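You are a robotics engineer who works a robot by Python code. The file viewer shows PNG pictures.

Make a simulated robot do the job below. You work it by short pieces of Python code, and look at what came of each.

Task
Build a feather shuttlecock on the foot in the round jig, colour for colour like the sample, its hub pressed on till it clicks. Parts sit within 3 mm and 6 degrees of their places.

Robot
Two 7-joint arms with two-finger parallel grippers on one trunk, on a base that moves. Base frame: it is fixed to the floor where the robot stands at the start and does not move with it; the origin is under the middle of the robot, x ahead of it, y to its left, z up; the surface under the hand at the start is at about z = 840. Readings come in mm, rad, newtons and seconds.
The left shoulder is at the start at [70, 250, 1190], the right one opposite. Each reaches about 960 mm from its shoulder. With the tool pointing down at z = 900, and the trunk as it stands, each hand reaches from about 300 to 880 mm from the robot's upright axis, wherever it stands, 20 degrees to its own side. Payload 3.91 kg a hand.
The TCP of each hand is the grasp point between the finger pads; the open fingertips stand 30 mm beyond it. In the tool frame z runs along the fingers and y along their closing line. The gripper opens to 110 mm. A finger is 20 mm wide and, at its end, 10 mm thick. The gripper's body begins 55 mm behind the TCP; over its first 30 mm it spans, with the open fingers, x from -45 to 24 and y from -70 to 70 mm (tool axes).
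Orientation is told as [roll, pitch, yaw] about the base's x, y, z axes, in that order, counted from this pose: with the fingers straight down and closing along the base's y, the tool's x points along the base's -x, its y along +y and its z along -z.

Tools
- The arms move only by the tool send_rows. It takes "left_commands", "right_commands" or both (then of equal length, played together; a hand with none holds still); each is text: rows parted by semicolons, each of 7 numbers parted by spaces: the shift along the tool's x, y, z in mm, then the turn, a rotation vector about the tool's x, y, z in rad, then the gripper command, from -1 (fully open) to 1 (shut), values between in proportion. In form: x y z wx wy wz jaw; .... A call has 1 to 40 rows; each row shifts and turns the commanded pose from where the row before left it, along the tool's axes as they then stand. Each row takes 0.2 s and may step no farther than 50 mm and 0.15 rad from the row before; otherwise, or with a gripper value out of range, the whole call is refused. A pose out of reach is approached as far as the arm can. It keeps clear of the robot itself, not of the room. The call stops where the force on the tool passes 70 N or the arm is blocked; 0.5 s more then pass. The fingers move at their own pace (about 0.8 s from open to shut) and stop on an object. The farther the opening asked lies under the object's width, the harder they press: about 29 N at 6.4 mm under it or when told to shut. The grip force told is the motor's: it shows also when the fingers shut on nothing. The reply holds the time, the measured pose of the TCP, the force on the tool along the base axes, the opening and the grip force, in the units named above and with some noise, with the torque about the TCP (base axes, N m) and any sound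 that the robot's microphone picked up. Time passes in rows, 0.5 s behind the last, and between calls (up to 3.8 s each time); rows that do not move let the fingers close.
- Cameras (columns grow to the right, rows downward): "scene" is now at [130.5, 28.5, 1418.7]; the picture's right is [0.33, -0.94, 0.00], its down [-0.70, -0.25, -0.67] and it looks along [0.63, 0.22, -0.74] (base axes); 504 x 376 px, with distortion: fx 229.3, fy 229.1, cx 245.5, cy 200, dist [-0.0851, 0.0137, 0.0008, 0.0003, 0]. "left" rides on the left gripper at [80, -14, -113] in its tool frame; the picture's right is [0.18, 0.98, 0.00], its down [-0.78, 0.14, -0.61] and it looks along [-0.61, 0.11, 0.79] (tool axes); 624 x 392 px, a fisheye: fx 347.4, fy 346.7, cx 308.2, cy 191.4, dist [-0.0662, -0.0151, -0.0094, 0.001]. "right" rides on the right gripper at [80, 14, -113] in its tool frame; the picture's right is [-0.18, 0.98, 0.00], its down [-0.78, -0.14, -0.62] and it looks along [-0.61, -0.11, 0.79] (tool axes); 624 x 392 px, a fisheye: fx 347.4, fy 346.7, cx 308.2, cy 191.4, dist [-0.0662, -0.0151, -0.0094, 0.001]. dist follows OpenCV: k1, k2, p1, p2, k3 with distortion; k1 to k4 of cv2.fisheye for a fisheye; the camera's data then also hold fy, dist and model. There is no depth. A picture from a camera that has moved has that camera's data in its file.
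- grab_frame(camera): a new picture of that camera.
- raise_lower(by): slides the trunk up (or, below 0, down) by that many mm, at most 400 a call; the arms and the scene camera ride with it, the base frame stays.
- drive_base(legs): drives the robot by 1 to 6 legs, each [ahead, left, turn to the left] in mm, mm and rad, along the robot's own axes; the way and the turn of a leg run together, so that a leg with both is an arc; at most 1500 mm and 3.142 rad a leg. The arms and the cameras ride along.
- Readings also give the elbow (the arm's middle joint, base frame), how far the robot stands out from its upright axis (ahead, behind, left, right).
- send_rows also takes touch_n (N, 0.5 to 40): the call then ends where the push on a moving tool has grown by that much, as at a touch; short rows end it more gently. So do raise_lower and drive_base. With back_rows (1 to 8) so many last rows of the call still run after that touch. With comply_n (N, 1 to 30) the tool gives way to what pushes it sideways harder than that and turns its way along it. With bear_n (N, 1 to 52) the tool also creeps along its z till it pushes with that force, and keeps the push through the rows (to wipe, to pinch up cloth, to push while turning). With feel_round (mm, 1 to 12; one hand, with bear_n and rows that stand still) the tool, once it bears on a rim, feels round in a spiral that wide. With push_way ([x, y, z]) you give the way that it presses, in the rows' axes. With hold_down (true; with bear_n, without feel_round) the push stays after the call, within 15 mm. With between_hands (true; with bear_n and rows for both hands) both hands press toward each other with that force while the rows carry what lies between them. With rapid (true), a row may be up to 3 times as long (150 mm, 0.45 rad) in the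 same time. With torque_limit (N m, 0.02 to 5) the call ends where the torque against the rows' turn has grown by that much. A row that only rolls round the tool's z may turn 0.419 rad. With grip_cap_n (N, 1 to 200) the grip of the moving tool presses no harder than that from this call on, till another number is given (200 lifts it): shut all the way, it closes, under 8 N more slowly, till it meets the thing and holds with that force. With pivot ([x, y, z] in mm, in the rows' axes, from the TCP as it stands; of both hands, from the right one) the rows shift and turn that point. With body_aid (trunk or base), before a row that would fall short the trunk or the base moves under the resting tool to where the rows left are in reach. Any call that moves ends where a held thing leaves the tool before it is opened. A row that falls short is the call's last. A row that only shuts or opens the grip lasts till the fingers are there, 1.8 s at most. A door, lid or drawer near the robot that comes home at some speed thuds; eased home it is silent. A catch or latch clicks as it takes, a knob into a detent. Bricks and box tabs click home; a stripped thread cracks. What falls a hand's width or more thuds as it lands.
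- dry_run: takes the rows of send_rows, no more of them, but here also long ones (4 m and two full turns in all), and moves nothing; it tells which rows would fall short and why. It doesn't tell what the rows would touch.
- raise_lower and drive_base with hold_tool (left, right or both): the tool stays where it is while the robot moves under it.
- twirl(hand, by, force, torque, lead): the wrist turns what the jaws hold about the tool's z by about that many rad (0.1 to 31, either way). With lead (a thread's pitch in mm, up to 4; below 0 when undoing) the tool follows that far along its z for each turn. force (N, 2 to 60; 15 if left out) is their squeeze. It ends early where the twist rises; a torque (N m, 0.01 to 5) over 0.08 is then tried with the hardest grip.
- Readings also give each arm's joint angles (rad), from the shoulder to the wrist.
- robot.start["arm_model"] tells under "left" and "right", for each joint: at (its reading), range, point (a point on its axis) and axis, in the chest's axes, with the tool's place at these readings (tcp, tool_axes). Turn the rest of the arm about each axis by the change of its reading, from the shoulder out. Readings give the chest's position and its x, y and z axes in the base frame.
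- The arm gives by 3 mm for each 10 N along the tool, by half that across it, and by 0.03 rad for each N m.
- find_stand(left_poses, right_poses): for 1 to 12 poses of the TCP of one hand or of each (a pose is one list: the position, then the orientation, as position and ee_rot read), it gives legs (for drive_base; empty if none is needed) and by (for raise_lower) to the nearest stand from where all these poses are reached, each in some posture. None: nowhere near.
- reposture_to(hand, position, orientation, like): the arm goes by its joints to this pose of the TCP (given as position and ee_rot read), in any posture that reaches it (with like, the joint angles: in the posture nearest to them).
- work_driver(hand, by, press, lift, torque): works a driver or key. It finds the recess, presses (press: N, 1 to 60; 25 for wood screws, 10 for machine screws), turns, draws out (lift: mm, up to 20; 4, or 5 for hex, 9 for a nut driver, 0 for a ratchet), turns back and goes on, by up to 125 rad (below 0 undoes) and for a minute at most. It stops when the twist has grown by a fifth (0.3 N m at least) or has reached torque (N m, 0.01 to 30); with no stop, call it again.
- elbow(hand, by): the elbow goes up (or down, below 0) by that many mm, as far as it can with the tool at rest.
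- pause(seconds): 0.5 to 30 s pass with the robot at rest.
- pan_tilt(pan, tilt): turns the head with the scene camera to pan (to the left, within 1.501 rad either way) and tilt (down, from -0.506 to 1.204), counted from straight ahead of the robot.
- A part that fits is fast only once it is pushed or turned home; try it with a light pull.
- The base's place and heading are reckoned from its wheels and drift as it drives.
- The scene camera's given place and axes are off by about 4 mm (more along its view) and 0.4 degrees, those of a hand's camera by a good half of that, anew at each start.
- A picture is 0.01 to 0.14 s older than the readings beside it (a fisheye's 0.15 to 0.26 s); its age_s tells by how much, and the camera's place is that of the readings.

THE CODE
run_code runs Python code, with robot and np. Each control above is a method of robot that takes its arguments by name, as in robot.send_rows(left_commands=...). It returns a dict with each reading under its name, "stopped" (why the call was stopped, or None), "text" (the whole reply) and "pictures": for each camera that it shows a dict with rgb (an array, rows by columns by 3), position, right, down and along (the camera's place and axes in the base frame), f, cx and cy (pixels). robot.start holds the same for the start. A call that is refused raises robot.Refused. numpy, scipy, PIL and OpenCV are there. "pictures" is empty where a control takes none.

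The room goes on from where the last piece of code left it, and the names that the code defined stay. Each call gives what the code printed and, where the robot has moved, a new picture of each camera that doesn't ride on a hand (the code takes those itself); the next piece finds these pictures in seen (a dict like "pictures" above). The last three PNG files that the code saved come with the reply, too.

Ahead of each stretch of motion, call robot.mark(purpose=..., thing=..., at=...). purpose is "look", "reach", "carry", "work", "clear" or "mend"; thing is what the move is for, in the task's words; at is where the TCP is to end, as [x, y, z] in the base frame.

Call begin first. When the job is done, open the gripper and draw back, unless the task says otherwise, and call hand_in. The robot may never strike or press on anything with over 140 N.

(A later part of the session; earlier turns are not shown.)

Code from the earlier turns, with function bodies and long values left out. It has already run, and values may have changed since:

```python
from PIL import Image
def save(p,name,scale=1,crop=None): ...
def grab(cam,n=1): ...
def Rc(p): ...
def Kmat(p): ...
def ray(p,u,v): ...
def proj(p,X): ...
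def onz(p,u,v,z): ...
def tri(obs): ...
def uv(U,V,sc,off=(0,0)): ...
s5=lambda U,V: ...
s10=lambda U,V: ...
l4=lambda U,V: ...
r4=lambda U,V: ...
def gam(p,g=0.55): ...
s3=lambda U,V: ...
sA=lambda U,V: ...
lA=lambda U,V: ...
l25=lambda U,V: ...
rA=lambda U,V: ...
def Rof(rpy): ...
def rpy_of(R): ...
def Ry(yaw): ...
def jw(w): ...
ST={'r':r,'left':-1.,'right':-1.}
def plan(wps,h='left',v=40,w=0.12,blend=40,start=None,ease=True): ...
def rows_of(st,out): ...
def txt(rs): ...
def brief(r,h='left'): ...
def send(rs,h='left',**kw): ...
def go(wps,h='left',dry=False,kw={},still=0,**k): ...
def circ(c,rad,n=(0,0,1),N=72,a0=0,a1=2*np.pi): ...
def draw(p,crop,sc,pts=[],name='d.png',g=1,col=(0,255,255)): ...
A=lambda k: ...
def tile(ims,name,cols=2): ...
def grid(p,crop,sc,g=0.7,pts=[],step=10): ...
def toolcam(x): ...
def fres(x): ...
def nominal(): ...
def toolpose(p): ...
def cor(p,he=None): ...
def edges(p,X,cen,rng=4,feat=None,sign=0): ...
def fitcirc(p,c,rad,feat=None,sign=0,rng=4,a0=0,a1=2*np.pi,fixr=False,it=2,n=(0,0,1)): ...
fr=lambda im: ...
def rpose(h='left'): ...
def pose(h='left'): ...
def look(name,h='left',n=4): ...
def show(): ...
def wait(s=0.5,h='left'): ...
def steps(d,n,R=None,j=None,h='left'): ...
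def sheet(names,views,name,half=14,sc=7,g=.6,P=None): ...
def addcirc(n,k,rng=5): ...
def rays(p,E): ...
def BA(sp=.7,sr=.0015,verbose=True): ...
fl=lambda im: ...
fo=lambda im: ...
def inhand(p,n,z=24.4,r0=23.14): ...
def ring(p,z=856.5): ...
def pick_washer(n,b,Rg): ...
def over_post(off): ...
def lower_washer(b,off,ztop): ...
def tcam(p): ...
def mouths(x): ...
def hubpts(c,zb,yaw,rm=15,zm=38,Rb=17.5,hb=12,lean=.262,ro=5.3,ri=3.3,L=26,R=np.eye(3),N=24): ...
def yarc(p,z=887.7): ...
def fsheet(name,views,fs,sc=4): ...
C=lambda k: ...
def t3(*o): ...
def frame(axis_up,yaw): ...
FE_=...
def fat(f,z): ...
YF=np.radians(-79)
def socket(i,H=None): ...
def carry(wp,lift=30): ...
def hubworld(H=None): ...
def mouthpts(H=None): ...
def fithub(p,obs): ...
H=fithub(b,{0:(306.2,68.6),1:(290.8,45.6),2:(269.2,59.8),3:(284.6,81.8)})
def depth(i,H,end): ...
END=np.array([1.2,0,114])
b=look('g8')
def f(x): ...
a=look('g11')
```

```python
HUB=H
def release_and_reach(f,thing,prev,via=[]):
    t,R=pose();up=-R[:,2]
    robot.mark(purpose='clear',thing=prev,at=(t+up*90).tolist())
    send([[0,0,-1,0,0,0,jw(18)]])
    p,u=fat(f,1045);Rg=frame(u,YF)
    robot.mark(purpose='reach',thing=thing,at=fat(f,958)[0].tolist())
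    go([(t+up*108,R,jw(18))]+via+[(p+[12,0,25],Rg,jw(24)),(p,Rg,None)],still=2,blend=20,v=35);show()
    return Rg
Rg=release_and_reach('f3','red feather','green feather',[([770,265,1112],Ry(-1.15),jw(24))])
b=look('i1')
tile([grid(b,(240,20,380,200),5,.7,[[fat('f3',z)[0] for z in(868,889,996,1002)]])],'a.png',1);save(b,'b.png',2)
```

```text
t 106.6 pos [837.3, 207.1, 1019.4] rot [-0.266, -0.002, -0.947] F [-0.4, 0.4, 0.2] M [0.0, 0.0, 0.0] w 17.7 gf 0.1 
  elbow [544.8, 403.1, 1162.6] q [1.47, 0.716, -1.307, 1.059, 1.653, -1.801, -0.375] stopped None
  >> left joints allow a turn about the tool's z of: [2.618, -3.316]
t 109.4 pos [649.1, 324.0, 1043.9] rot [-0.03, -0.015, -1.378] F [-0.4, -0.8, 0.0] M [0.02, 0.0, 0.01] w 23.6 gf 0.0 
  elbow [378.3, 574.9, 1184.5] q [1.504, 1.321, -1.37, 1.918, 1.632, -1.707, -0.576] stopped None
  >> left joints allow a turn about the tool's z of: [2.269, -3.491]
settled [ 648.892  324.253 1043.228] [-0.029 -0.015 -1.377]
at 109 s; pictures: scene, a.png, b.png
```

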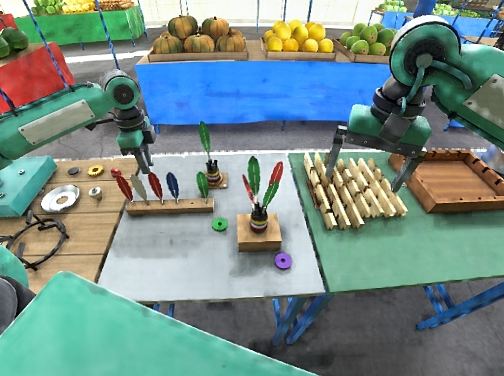

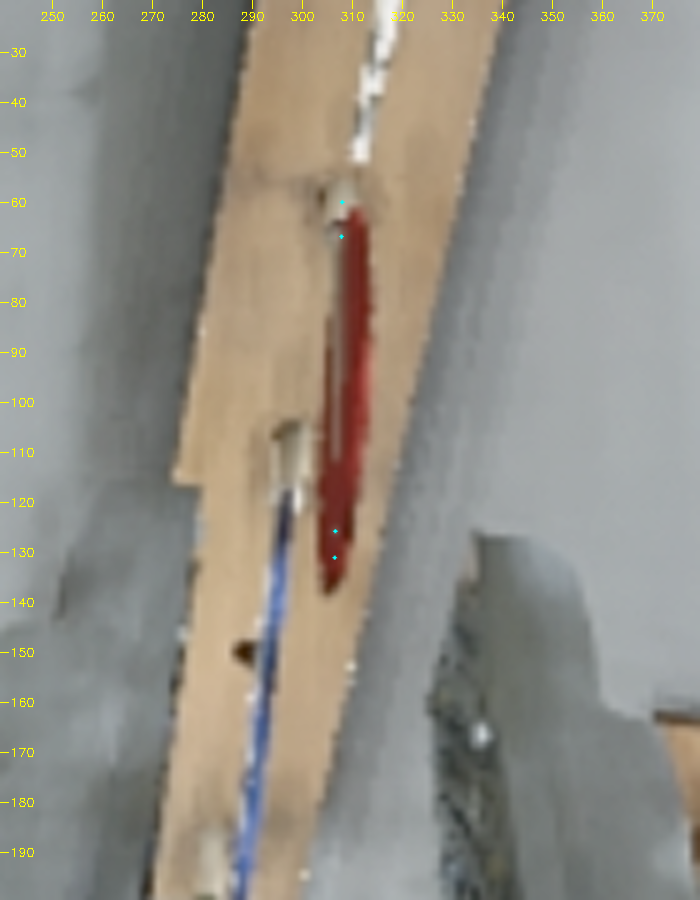

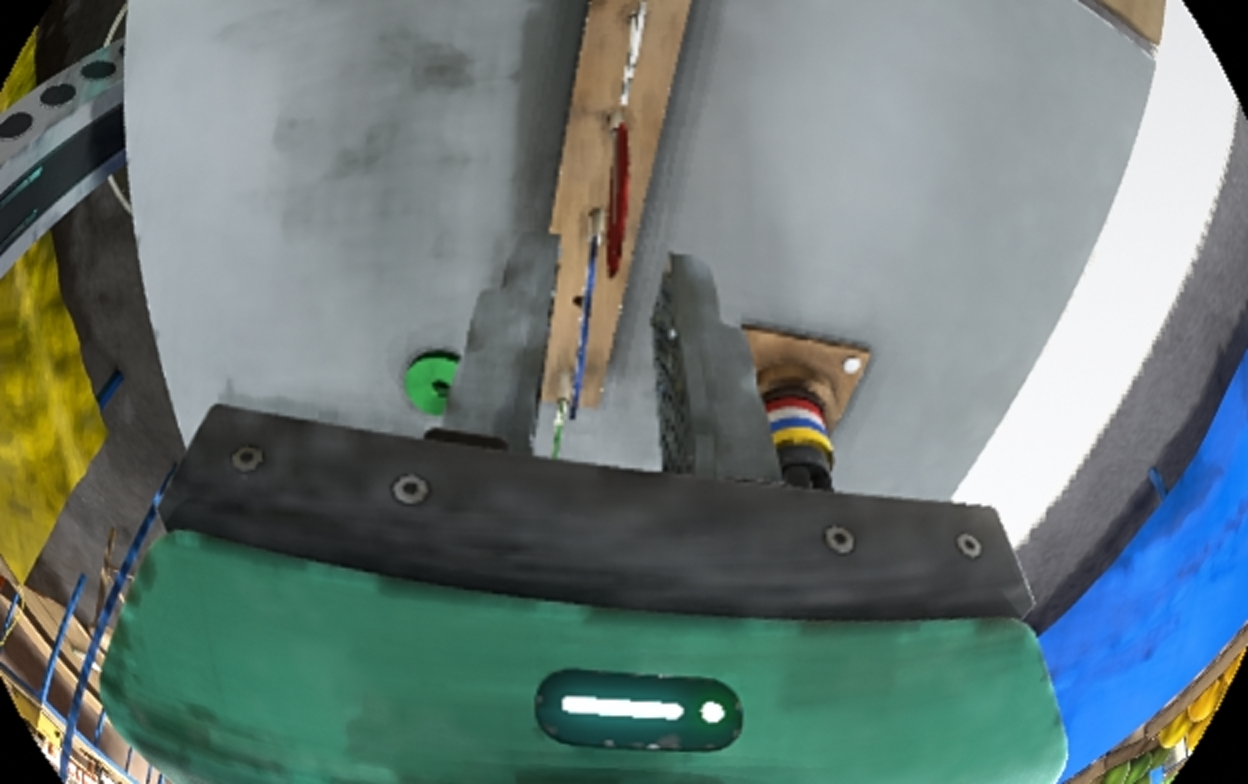

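```python
def grip_feather(f,name,yaw=YF):
    p,u=fat(f,958);Rg=frame(u,yaw)
    go([(fat(f,1020)[0],Rg,jw(22)),(p,Rg,jw(16))],v=22,blend=10,still=1)
    r=send([[0,0,0,0,0,0,1]]);show()
    b=look(name);print('expected',[b['R'].T@(fat(f,z)[0]-b['tcp']) for z in(996,889,868)])
    tile([grid(b,(250,60,360,240),4,.7),grid(b,(290,75,325,120),16,.8,step=5)],'a.png');return b
b=grip_feather('f3','i2')
m,ax=socket(3)
for yw in(HUB['yaw']-np.pi,HUB['yaw']):
    Rs=frame(ax,yw);t,R=pose();up=-R[:,2]
    wp=[(t+up*65,R,None),([725,270,1070],frame([0,0,1],(yw+YF)/2),None),([790,160,1092],Rs,None),(m+ax*137,Rs,None)]
    go(wp+[(m+ax*88,Rs,None),(m+ax*200,Rs,None)],dry=True)
```

```text
t 111.1 pos [649.9, 322.4, 959.0] rot [-0.028, -0.018, -1.378] F [1.0, 0.0, 1.8] M [0.0, 0.01, -0.01] w 16.6 gf 0.0 
  elbow [377.6, 574.0, 1171.4] q [1.419, 1.323, -1.492, 1.922, 1.543, -1.517, -0.581] stopped None
  >> left joints allow a turn about the tool's z of: [2.269, -3.491]
t 111.7 pos [650.2, 322.0, 958.8] rot [-0.028, -0.018, -1.378] F [-0.5, -0.7, -0.1] M [-0.02, 0.02, -0.02] w 1.5 gf 28.7 
  elbow [377.6, 574.0, 1171.4] q [1.419, 1.323, -1.492, 1.92, 1.543, -1.517, -0.581] stopped None
  >> left joints allow a turn about the tool's z of: [2.269, -3.491]
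settled [649.863 321.805 960.353] [-0.027 -0.02  -1.378]
expected [array([ -0.379,  -1.074, -35.631]), array([-0.409, -0.818, 71.423]), array([-0.415, -0.767, 92.434])]
19 every row is in reach
26 every row is in reach
at 112 s; pictures: scene, a.png
```

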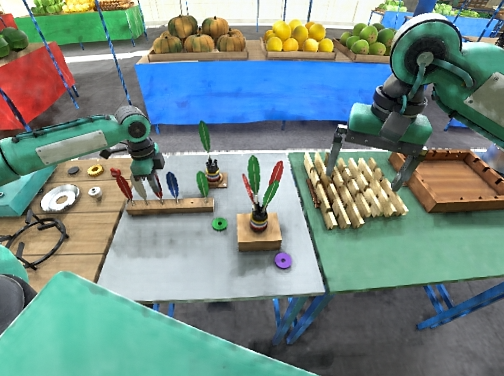

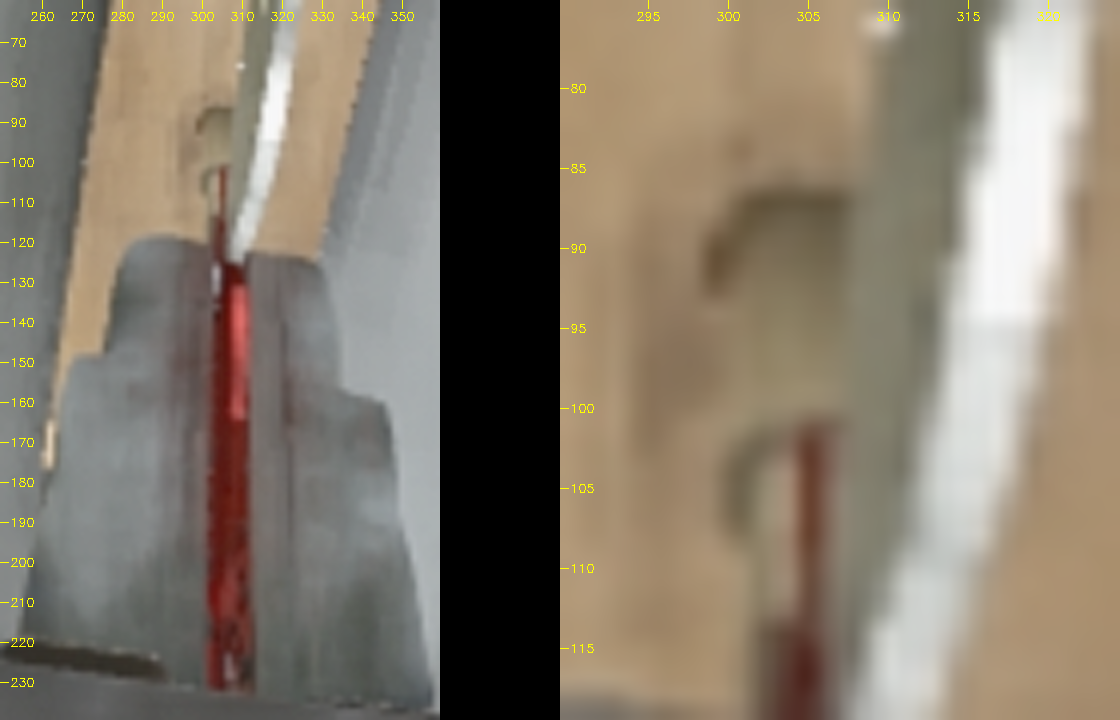

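```python
yw=HUB['yaw']-np.pi;Rs=frame(ax,yw)
wp=[(t+up*70,R,None),([705,318,1068],Ry(-1.6),None),([755,215,1088],frame([.04,-.06,1],-2.1),None),([805,150,1090],Rs,None),(m+ax*137,Rs,None)]
robot.mark(purpose='carry',thing='red feather',at=(m+ax*93).tolist())
r=carry(wp)
b=look('i3');T=tcam(b)
print([proj(b,socket(i)[0])[0] for i in range(4)])
tile([grid(b,(265,35,355,115),9,.5,step=5),grid(b,(265,35,355,115),9,.5,mouthpts(),step=5)],'a.png');save(b,'b.png',2)
```

```text
t 115.9 pos [835.7, 144.1, 1064.8] rot [-0.256, 0.0, -2.519] F [0.6, -0.6, 0.6] M [0.0, 0.02, 0.01] w 1.5 gf 29.1 
  elbow [568.7, 333.3, 1243.9] q [1.735, 0.531, -1.712, 1.059, 1.662, -1.836, -1.806] stopped None
  >> left joints allow a turn about the tool's z of: [1.047, -4.887]
settled [ 835.913  145.036 1064.958] [-0.256 -0.003 -2.52 ]
[array([288.022,  45.789]), array([266.463,  60.139]), array([282.005,  81.921]), array([303.93 ,  68.426])]
at 116 s; pictures: scene, a.png, b.png
```

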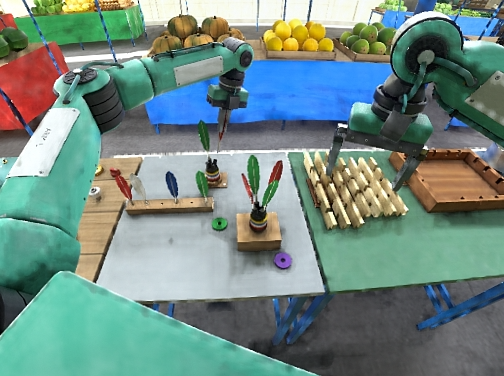

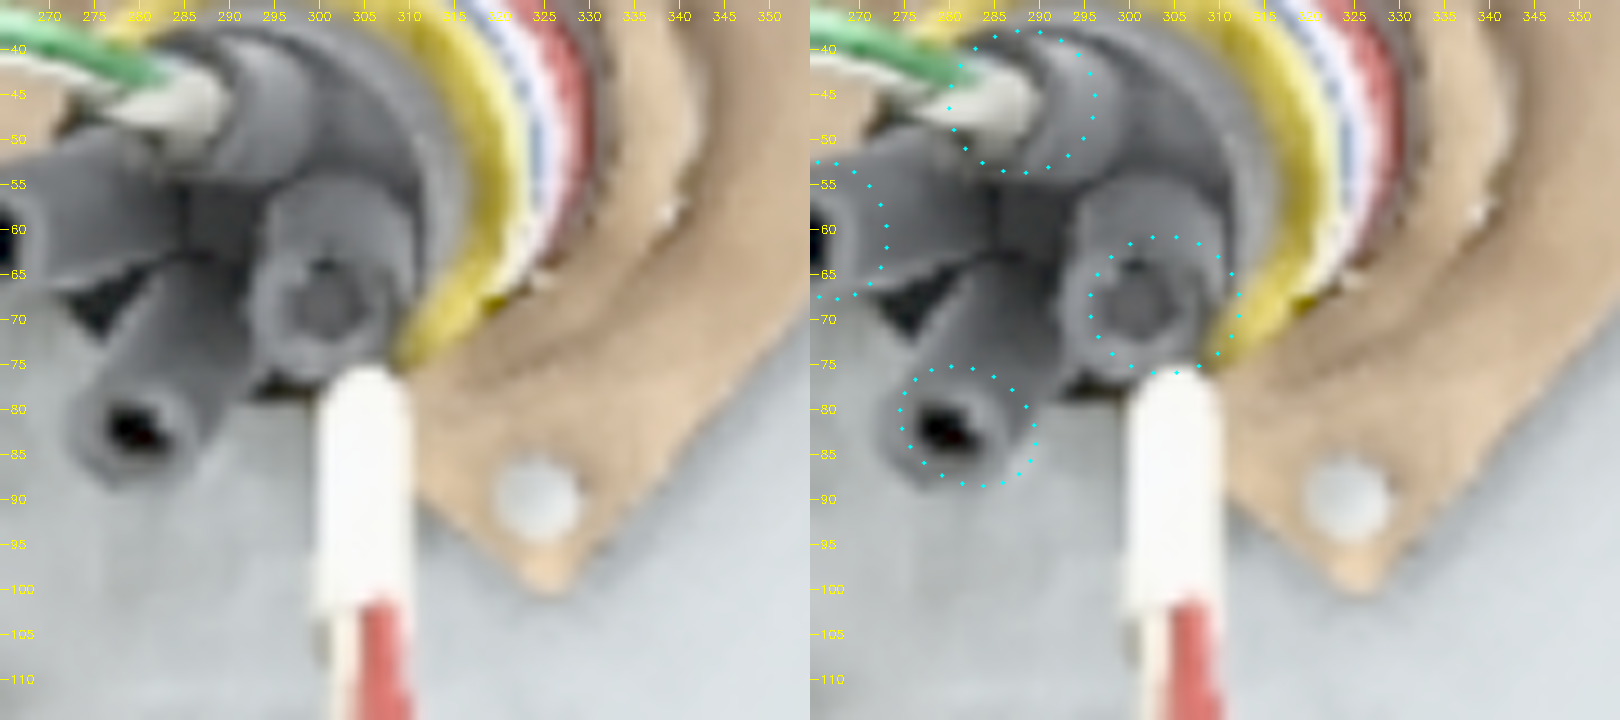

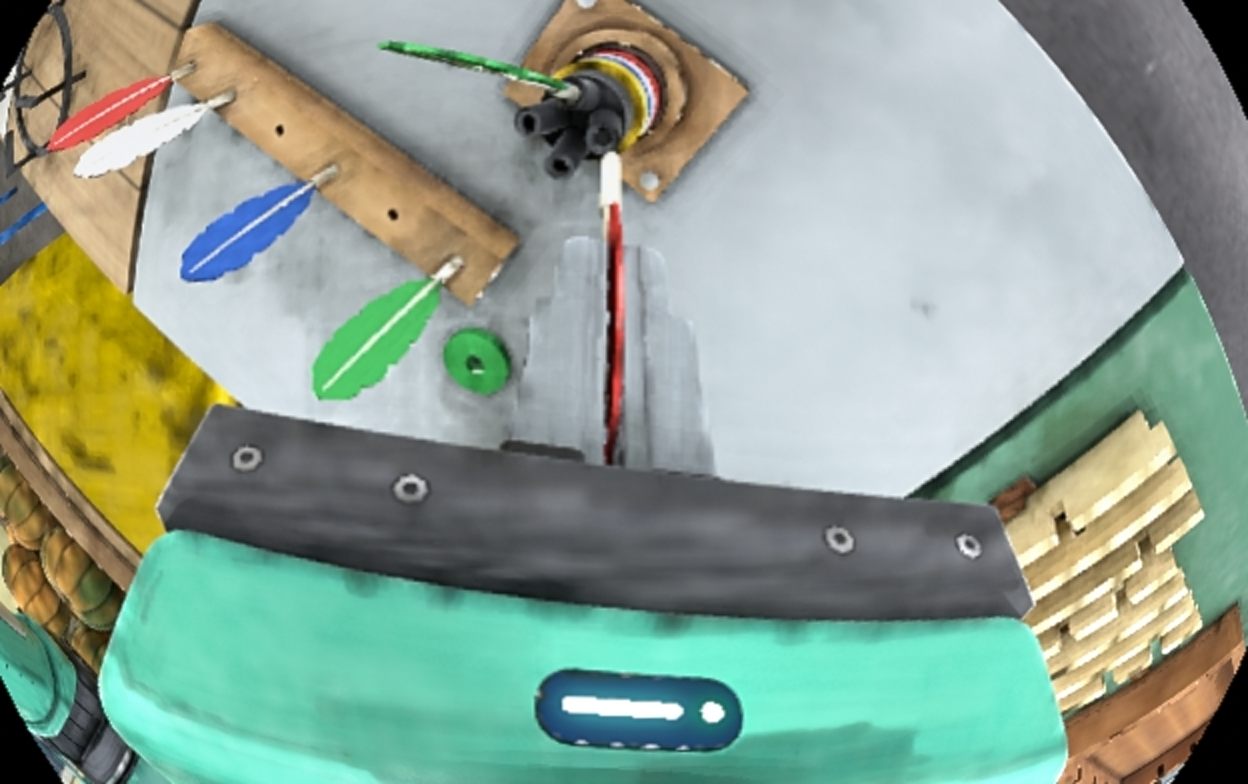

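```python
def approach(b,i,obs,endpx,zend,name,gap=3):
    global HUB,END
    HUB=fithub(b,obs);T=tcam(b);mm,ax=socket(i);mt=b['R'].T@(mm-b['tcp']);a=b['R'].T@ax
    e=onz(T,*endpx,zend);END=e-3.1*np.array([.985,-.172,0]);print('mouth',mt,'axis',a,'end',END)
    d=mt-END;d[2]-=gap
    r=send([[d[0]*.5,d[1]*.5,d[2]*.35,0,0,0,1],[d[0]*.5,d[1]*.5,d[2]*.42,0,0,0,1],[0,0,d[2]*.23,0,0,0,1]]+[[0,0,0,0,0,0,1]]*2);show()
    b=look(name);print([proj(b,socket(k)[0])[0] for k in range(4)],'depth',depth(i,HUB,END),'end px',proj(tcam(b),END))
    tile([grid(b,(255,40,330,110),11,.5,step=5),grid(b,(255,40,330,110),11,.5,mouthpts(),step=5)],'a.png');return b
b=approach(b,3,{3:(301,68.8),2:(279.3,82.2),1:(263.6,60.4)},(305.2,75.3),116,'i4')
```

```text
hub [804.254 188.647] 35.842711024666386 res 0.1251657083702753
mouth [  0.071  -3.433 139.075] axis [-0.002  0.005 -1.   ] end [ -0.04    0.049 116.   ]
t 116.9 pos [832.0, 152.6, 1046.2] rot [-0.256, -0.002, -2.518] F [-0.4, 0.2, -0.3] M [0.02, 0.01, -0.03] w 1.5 gf 28.8 
  elbow [566.1, 347.4, 1232.4] q [1.712, 0.56, -1.71, 1.103, 1.649, -1.813, -1.791] stopped None
  >> left joints allow a turn about the tool's z of: [1.047, -4.712]
settled [ 830.274  152.15  1048.248] [-0.256 -0.001 -2.519]
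[array([289.923,  52.7  ]), array([266.862,  67.762]), array([283.366,  91.08 ]), array([306.811,  77.035])] depth -4.6053139121039575 end px [[305.177  79.363]]
at 117 s; pictures: scene, a.png
```

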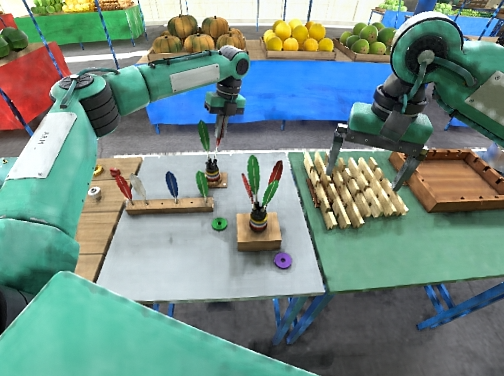

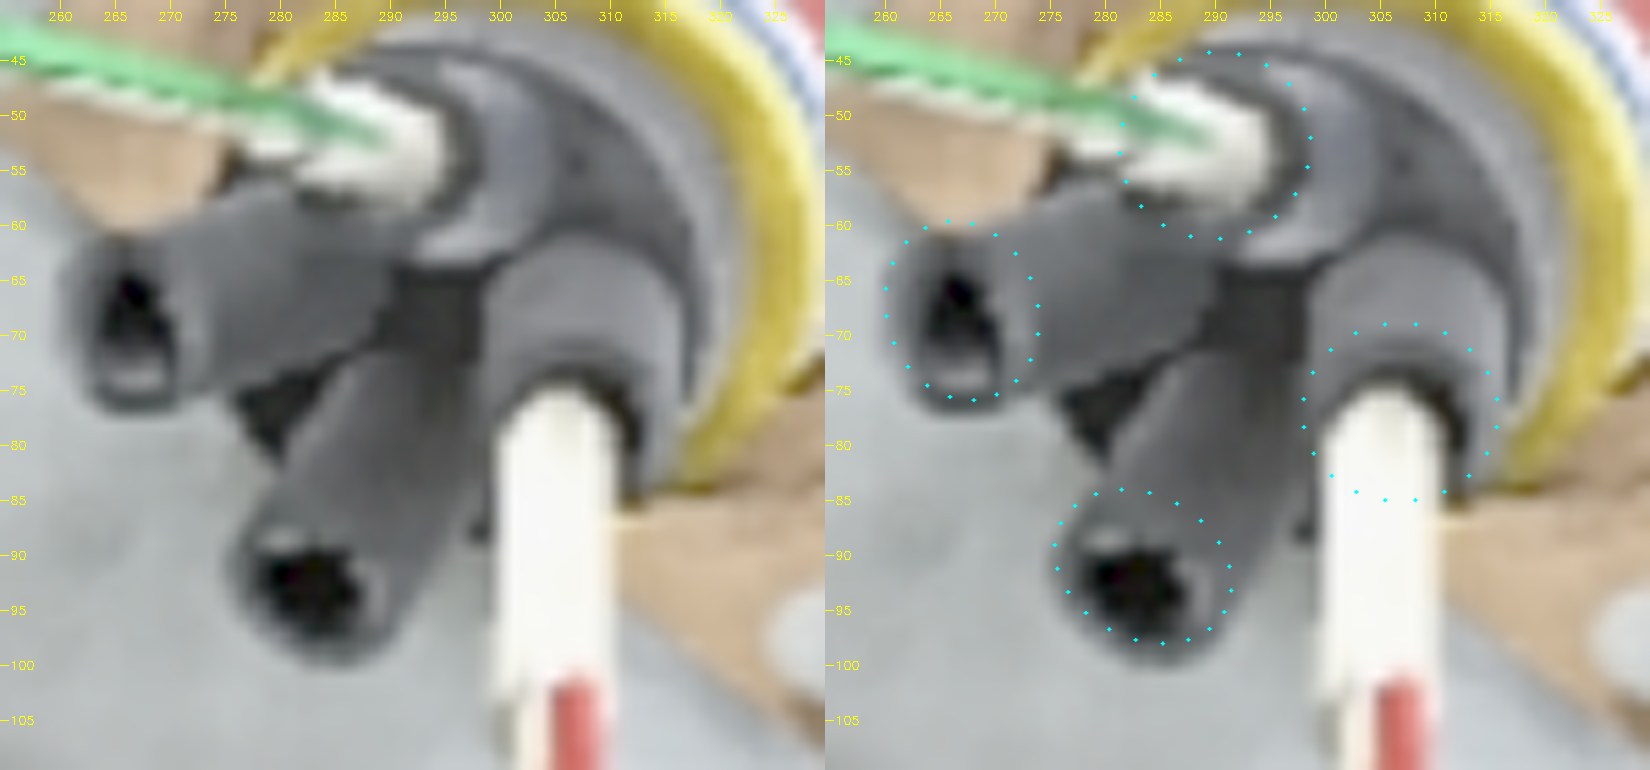

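```python
def insert(i,dx,dy,name):
    robot.mark(purpose='work',thing=TH,at=(pose()[0]+pose()[1][:,2]*25).tolist())
    r=send([[dx,dy,1,0,0,0,1]]+[[0,0,2,0,0,0,1]]*3+[[0,0,3.2,0,0,0,1]]*9,touch_n=12);show();print('depth',depth(i,HUB,END))
    b=look(name);T=tcam(b)
    tile([grid(b,(255,40,340,130),9,.5,[circ(b['tcp']+b['R']@(END-[0,0,22]),6.3,b['R'][:,2],N=24)],step=5)],'a.png',1);return b
TH='red feather'
b=insert(3,-.35,.85,'i5')
```

```text
t 120.1 pos [828.0, 156.0, 1020.1] rot [-0.256, 0.002, -2.519] F [-0.4, -1.1, 1.9] M [-0.02, 0.08, 0.02] w 1.5 gf 29.5 
  elbow [563.3, 352.8, 1224.2] q [1.688, 0.578, -1.735, 1.131, 1.646, -1.77, -1.78] stopped stopped in row 13 (left hand): the force on the tool changed by as much as was asked; the commanded pose now lies on the row's line, as far along as the tool got
  >> left joints allow a turn about the tool's z of: [1.222, -4.712]
  >> stopped in row 13 (left hand): the force on the tool changed by as much as was asked; the commanded pose now lies on the row's line, as far along as the tool got
settled [ 827.521  157.181 1021.581] [-0.255  0.002 -2.519]
depth 22.624363008489745
at 120 s; pictures: scene, a.png
```

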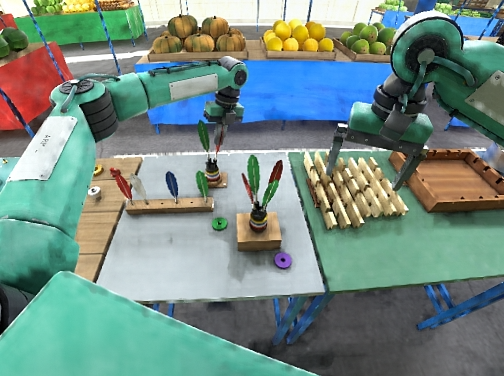

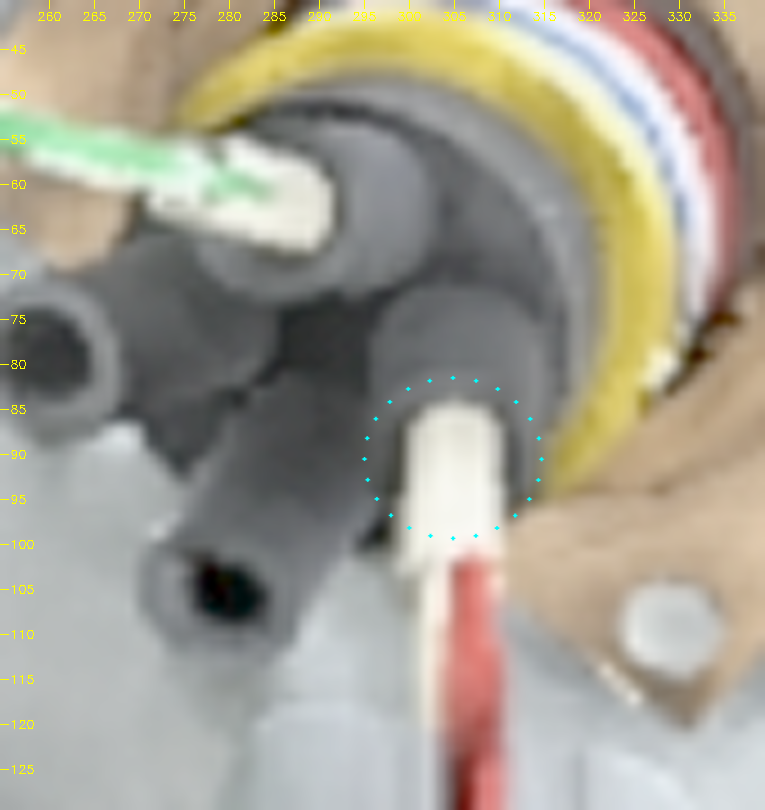

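```python
I3=C('i3')
tile([grid(I3,(145,115,245,210),8,.9),grid(I3,(15,20,115,95),8,.9)],'c.png')
print('f6 end',onz(I3,162.3,194.8,996),'start',onz(I3,218.3,139.8,889),'f1 end',onz(I3,26,72.5,996),'hole5',onz(I3,196.2,107,868),'hole3',onz(I3,139.8,65,868))
print(t3(('i3',218.3,139.8),('d1',28,188),('g2',297,116.5)))
```

```text
f6 end [673.016 182.574 996.   ] start [672.045 180.535 889.   ] f1 end [622.79  411.077 996.   ] hole5 [665.007 226.452 868.   ] hole3 [646.861 319.963 868.   ]
(array([674.46 , 179.733, 890.813]), [1.1, 1.3, 1.5])
at 120 s; pictures: c.png
```

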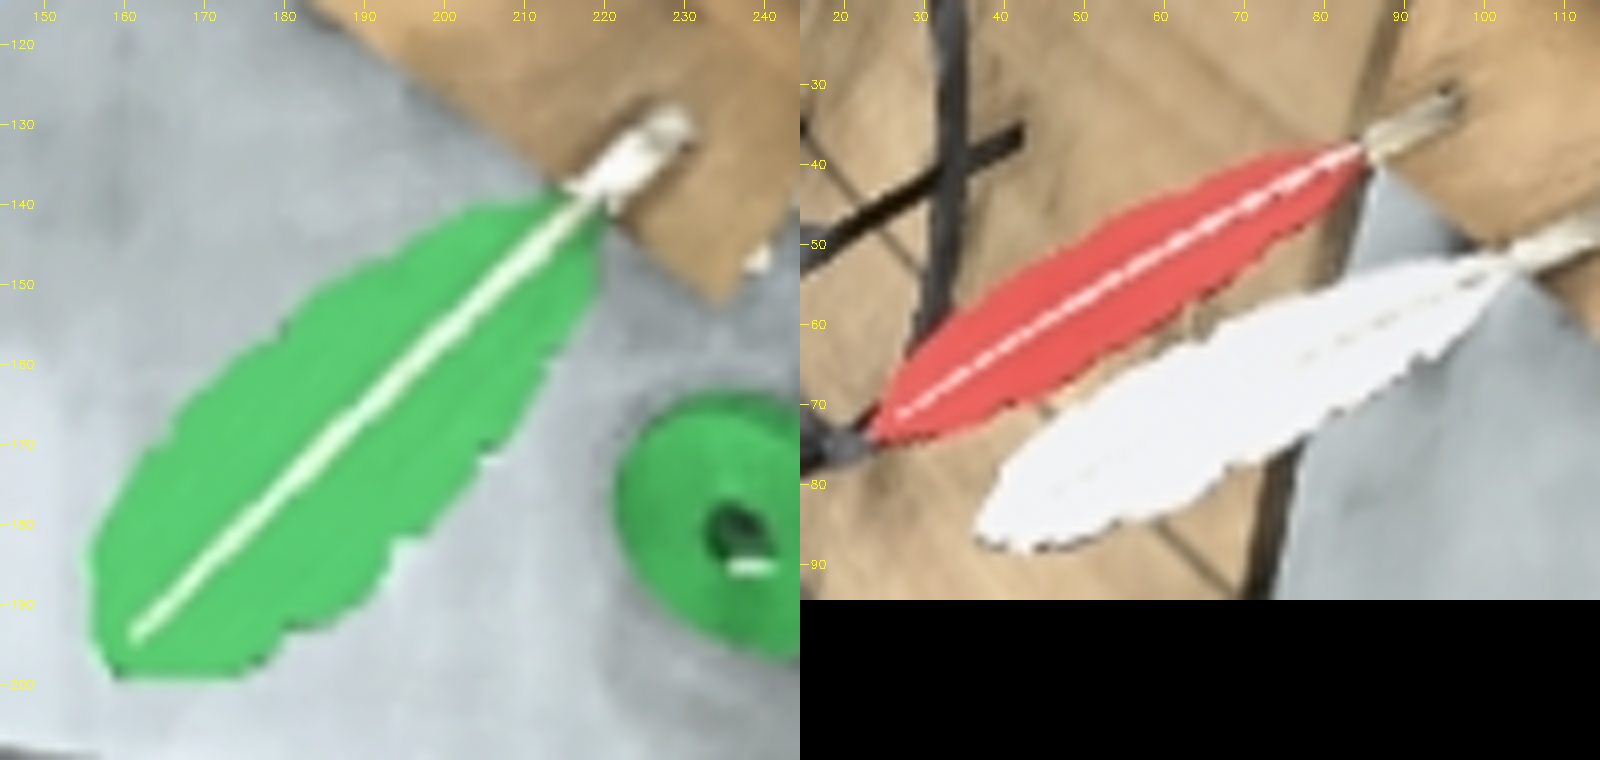

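```python
FE_['f6']=([674,178.5,889],[673.3,180.6,996])
Rg=release_and_reach('f6','green feather','red feather',[([770,162,1118],Ry(-1.95),jw(24))])
b=look('j1')
tile([grid(b,(240,20,380,200),5,.7,[[fat('f6',z)[0] for z in(868,889,996,1002)]])],'a.png',1);save(b,'b.png',2)
```

```text
t 120.8 pos [828.0, 156.4, 1019.8] rot [-0.255, 0.0, -2.519] F [0.0, 0.1, 0.9] M [0.01, 0.0, 0.04] w 17.9 gf 0.0 
  elbow [565.4, 352.8, 1223.8] q [1.688, 0.578, -1.735, 1.133, 1.646, -1.768, -1.78] stopped None
  >> left joints allow a turn about the tool's z of: [1.222, -4.712]
t 124.5 pos [673.3, 180.5, 1045.8] rot [0.005, -0.014, -1.375] F [0.0, -0.1, 0.1] M [0.01, 0.02, -0.03] w 23.7 gf 0.0 
  elbow [473.4, 499.7, 1229.4] q [1.784, 1.007, -1.7, 1.892, 1.689, -1.567, -0.297] stopped None
  >> left joints allow a turn about the tool's z of: [2.618, -3.316]
settled [ 671.144  179.254 1045.813] [ 0.005 -0.015 -1.375]
at 125 s; pictures: scene, a.png, b.png
```

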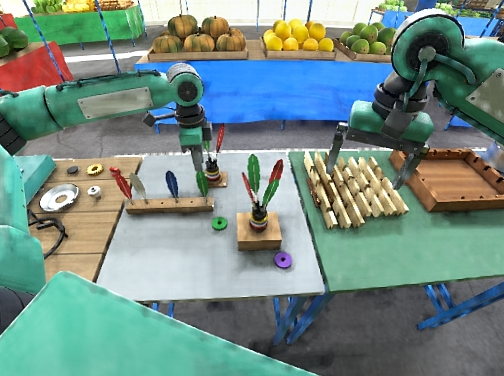

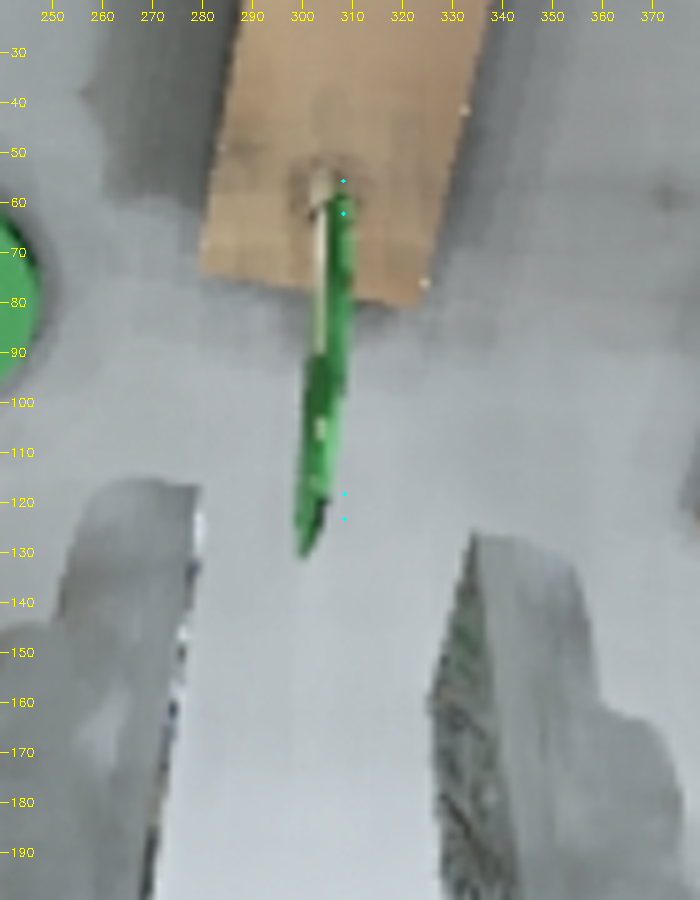

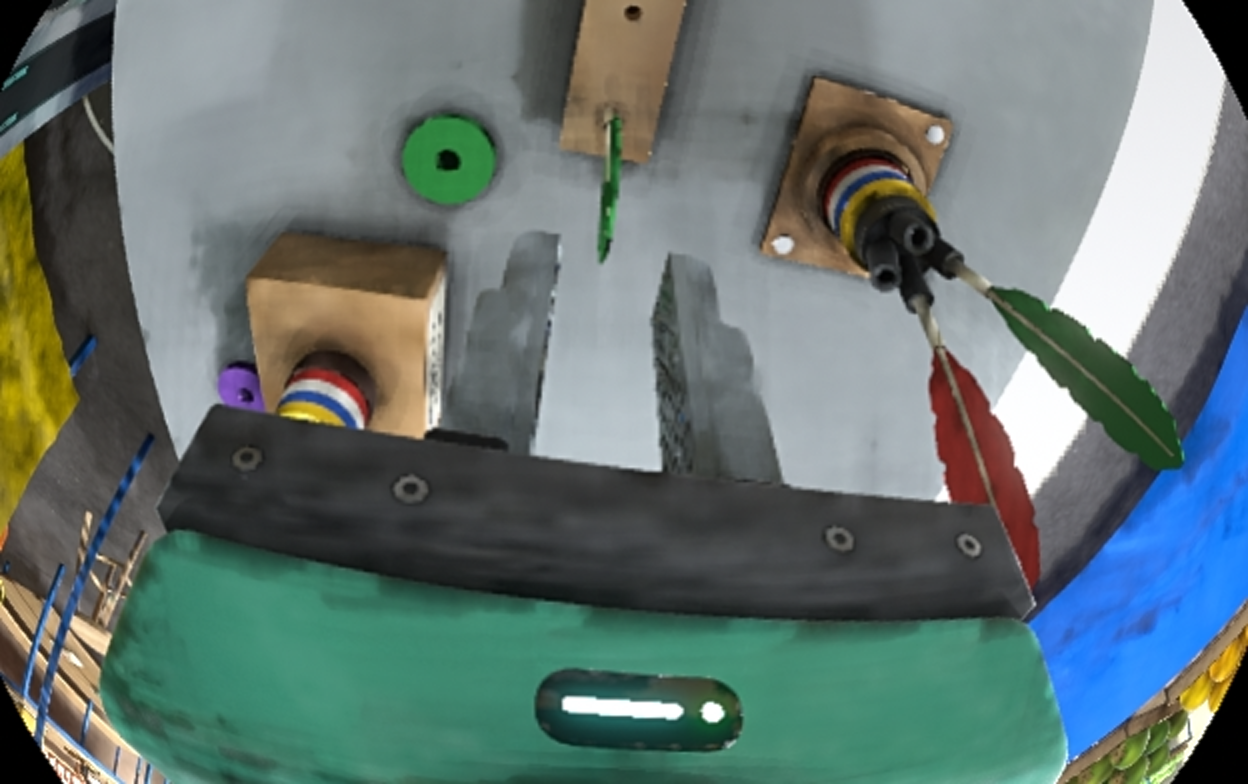

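```python
J1=b;yv=b['R'][:,1]
s0=(onz(b,305,56,868)-fat('f6',868)[0])@yv;s1=(onz(b,302,123.5,1002)-fat('f6',1002)[0])@yv;print(s0,s1)
FE_['f6']=(np.array(FE_['f6'][0])+yv*s0,np.array(FE_['f6'][1])+yv*s1)
Hj=fithub(J1,{1:(459.3,118.3),2:(441.8,137.5)})
pts=[[socket(i,Hj)[0]+socket(i,Hj)[1]*d for d in(0,23.4,132,138)] for i in(0,3)]
im=grid(J1,(425,95,605,245),7,.6,pts);Image.fromarray(im).save('c.png')
b=grip_feather('f6','j2')
```

```text
-2.641481652966161 -3.2243783952920646
hub [802.444 185.85 ] 35.031776356889736 res 0.3545389198317821
t 126.3 pos [671.6, 180.1, 956.6] rot [0.002, -0.022, -1.38] F [0.2, 0.0, 0.2] M [0.03, 0.0, 0.02] w 15.7 gf 0.2 
  elbow [478.5, 498.8, 1200.2] q [1.634, 1.009, -1.756, 1.899, 1.56, -1.414, -0.29] stopped None
  >> left joints allow a turn about the tool's z of: [2.618, -3.316]
t 126.9 pos [672.6, 179.4, 957.1] rot [0.009, -0.021, -1.381] F [3.9, 1.0, 0.1] M [0.06, -0.28, -0.01] w 1.6 gf 29.0 
  elbow [476.6, 500.0, 1197.7] q [1.635, 1.007, -1.754, 1.901, 1.555, -1.412, -0.288] stopped None
  >> left joints allow a turn about the tool's z of: [2.618, -3.316]
settled [672.525 179.661 959.143] [ 0.009 -0.022 -1.38 ]
expected [array([ -0.06 ,  -1.939, -36.884]), array([ 0.129, -2.071, 70.142]), array([ 0.166, -2.096, 91.147])]
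at 127 s; pictures: scene, c.png, a.png
```

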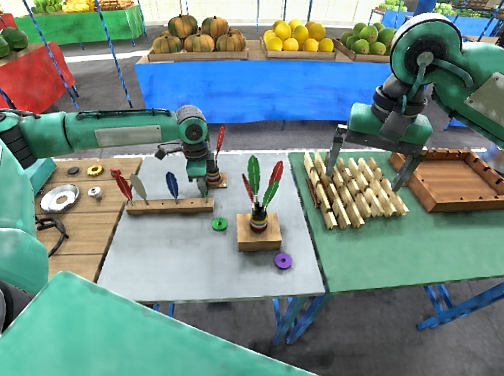

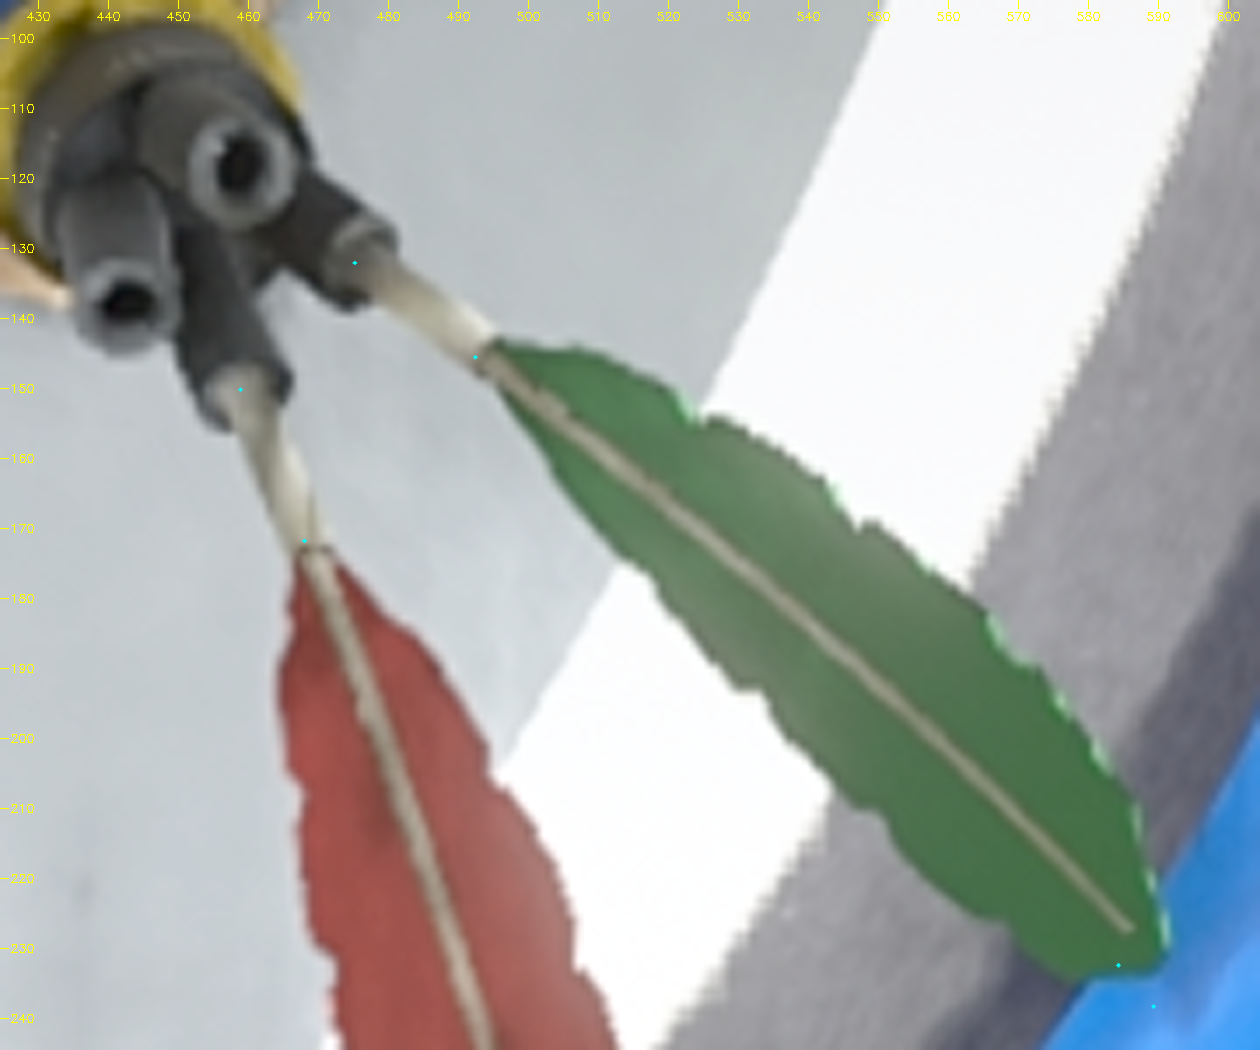

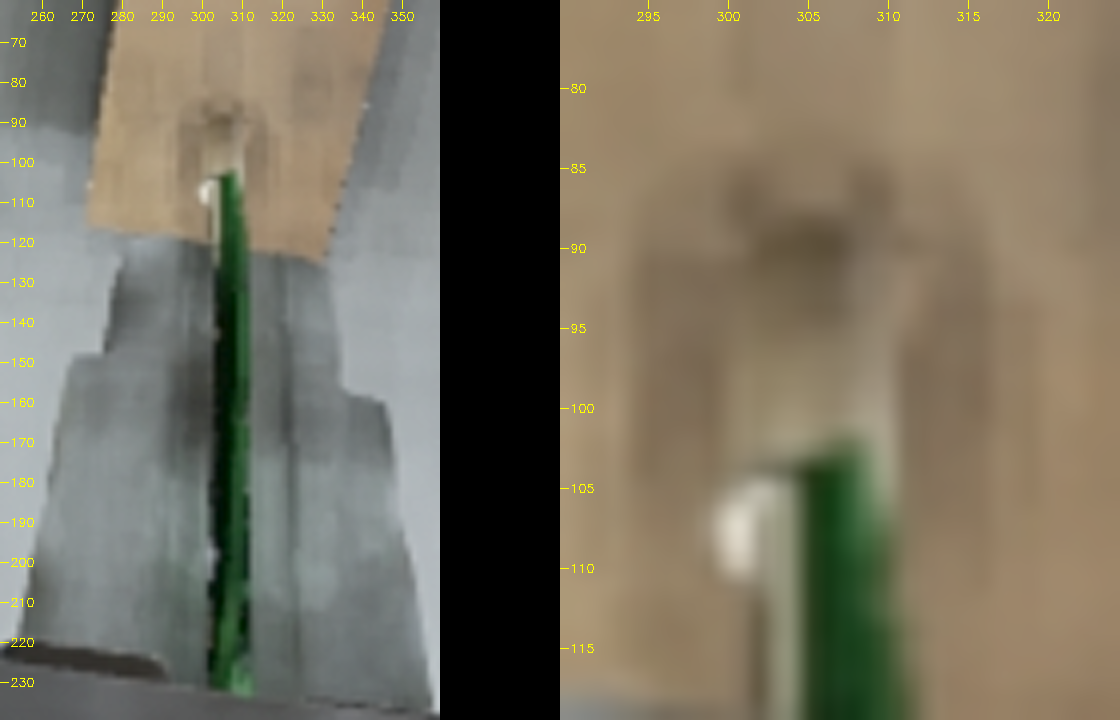

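```python
HUB=dict(c=np.array([805.2,187.6,931.3]),yaw=np.radians(35.8))
m,ax=socket(2);Rs=frame(ax,HUB['yaw']-np.pi/2);t,R=pose();up=-R[:,2]
def carry(wp,side=(0,0)):
    t,R=pose();up=-R[:,2];j=ST['left']
    rs=[[side[0],side[1],-3,0,0,0,j],[0,0,-11,0,0,0,j],[0,0,-16,0,0,0,j]]
    st,out=plan(wp,start=(t+up*30+R@[side[0],side[1],0],R),v=32,blend=22)
    rs+=rows_of(st,out)+[[0,0,0,0,0,0,j]]*2
    r=send(rs);show();return r
wp=[(t+up*70,R,None),([705,170,1072],frame([-.08,-.06,1],-1.2),None),(m+ax*150,Rs,None),(m+ax*137,Rs,None)]
go(wp+[(m+ax*88,Rs,None),(m+ax*200,Rs,None)],dry=True)
robot.mark(purpose='carry',thing='green feather',at=(m+ax*93).tolist())
r=carry(wp,(0,1.5))
b=look('j3');T=tcam(b)
print([proj(b,socket(i)[0])[0] for i in range(4)])
tile([grid(b,(275,35,365,115),9,.5,step=5),grid(b,(275,35,365,115),9,.5,mouthpts(),step=5)],'a.png');save(b,'b.png',2)
```

```text
12 every row is in reach
t 129.7 pos [764.1, 159.3, 1061.2] rot [0.253, 0.001, -0.948] F [0.1, -0.1, 0.3] M [-0.05, 0.01, 0.01] w 1.6 gf 28.9 
  elbow [517.2, 442.3, 1246.1] q [1.803, 0.82, -1.737, 1.681, 1.473, -1.585, 0.099] stopped None
  >> left joints allow a turn about the tool's z of: [2.967, -2.793]
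settled [ 763.543  158.586 1060.95 ] [ 0.253 -0.    -0.947]
[array([345.182,  76.491]), array([330.823,  56.27 ]), array([307.582,  72.678]), array([322.832,  92.226])]
at 130 s; pictures: scene, a.png, b.png
```

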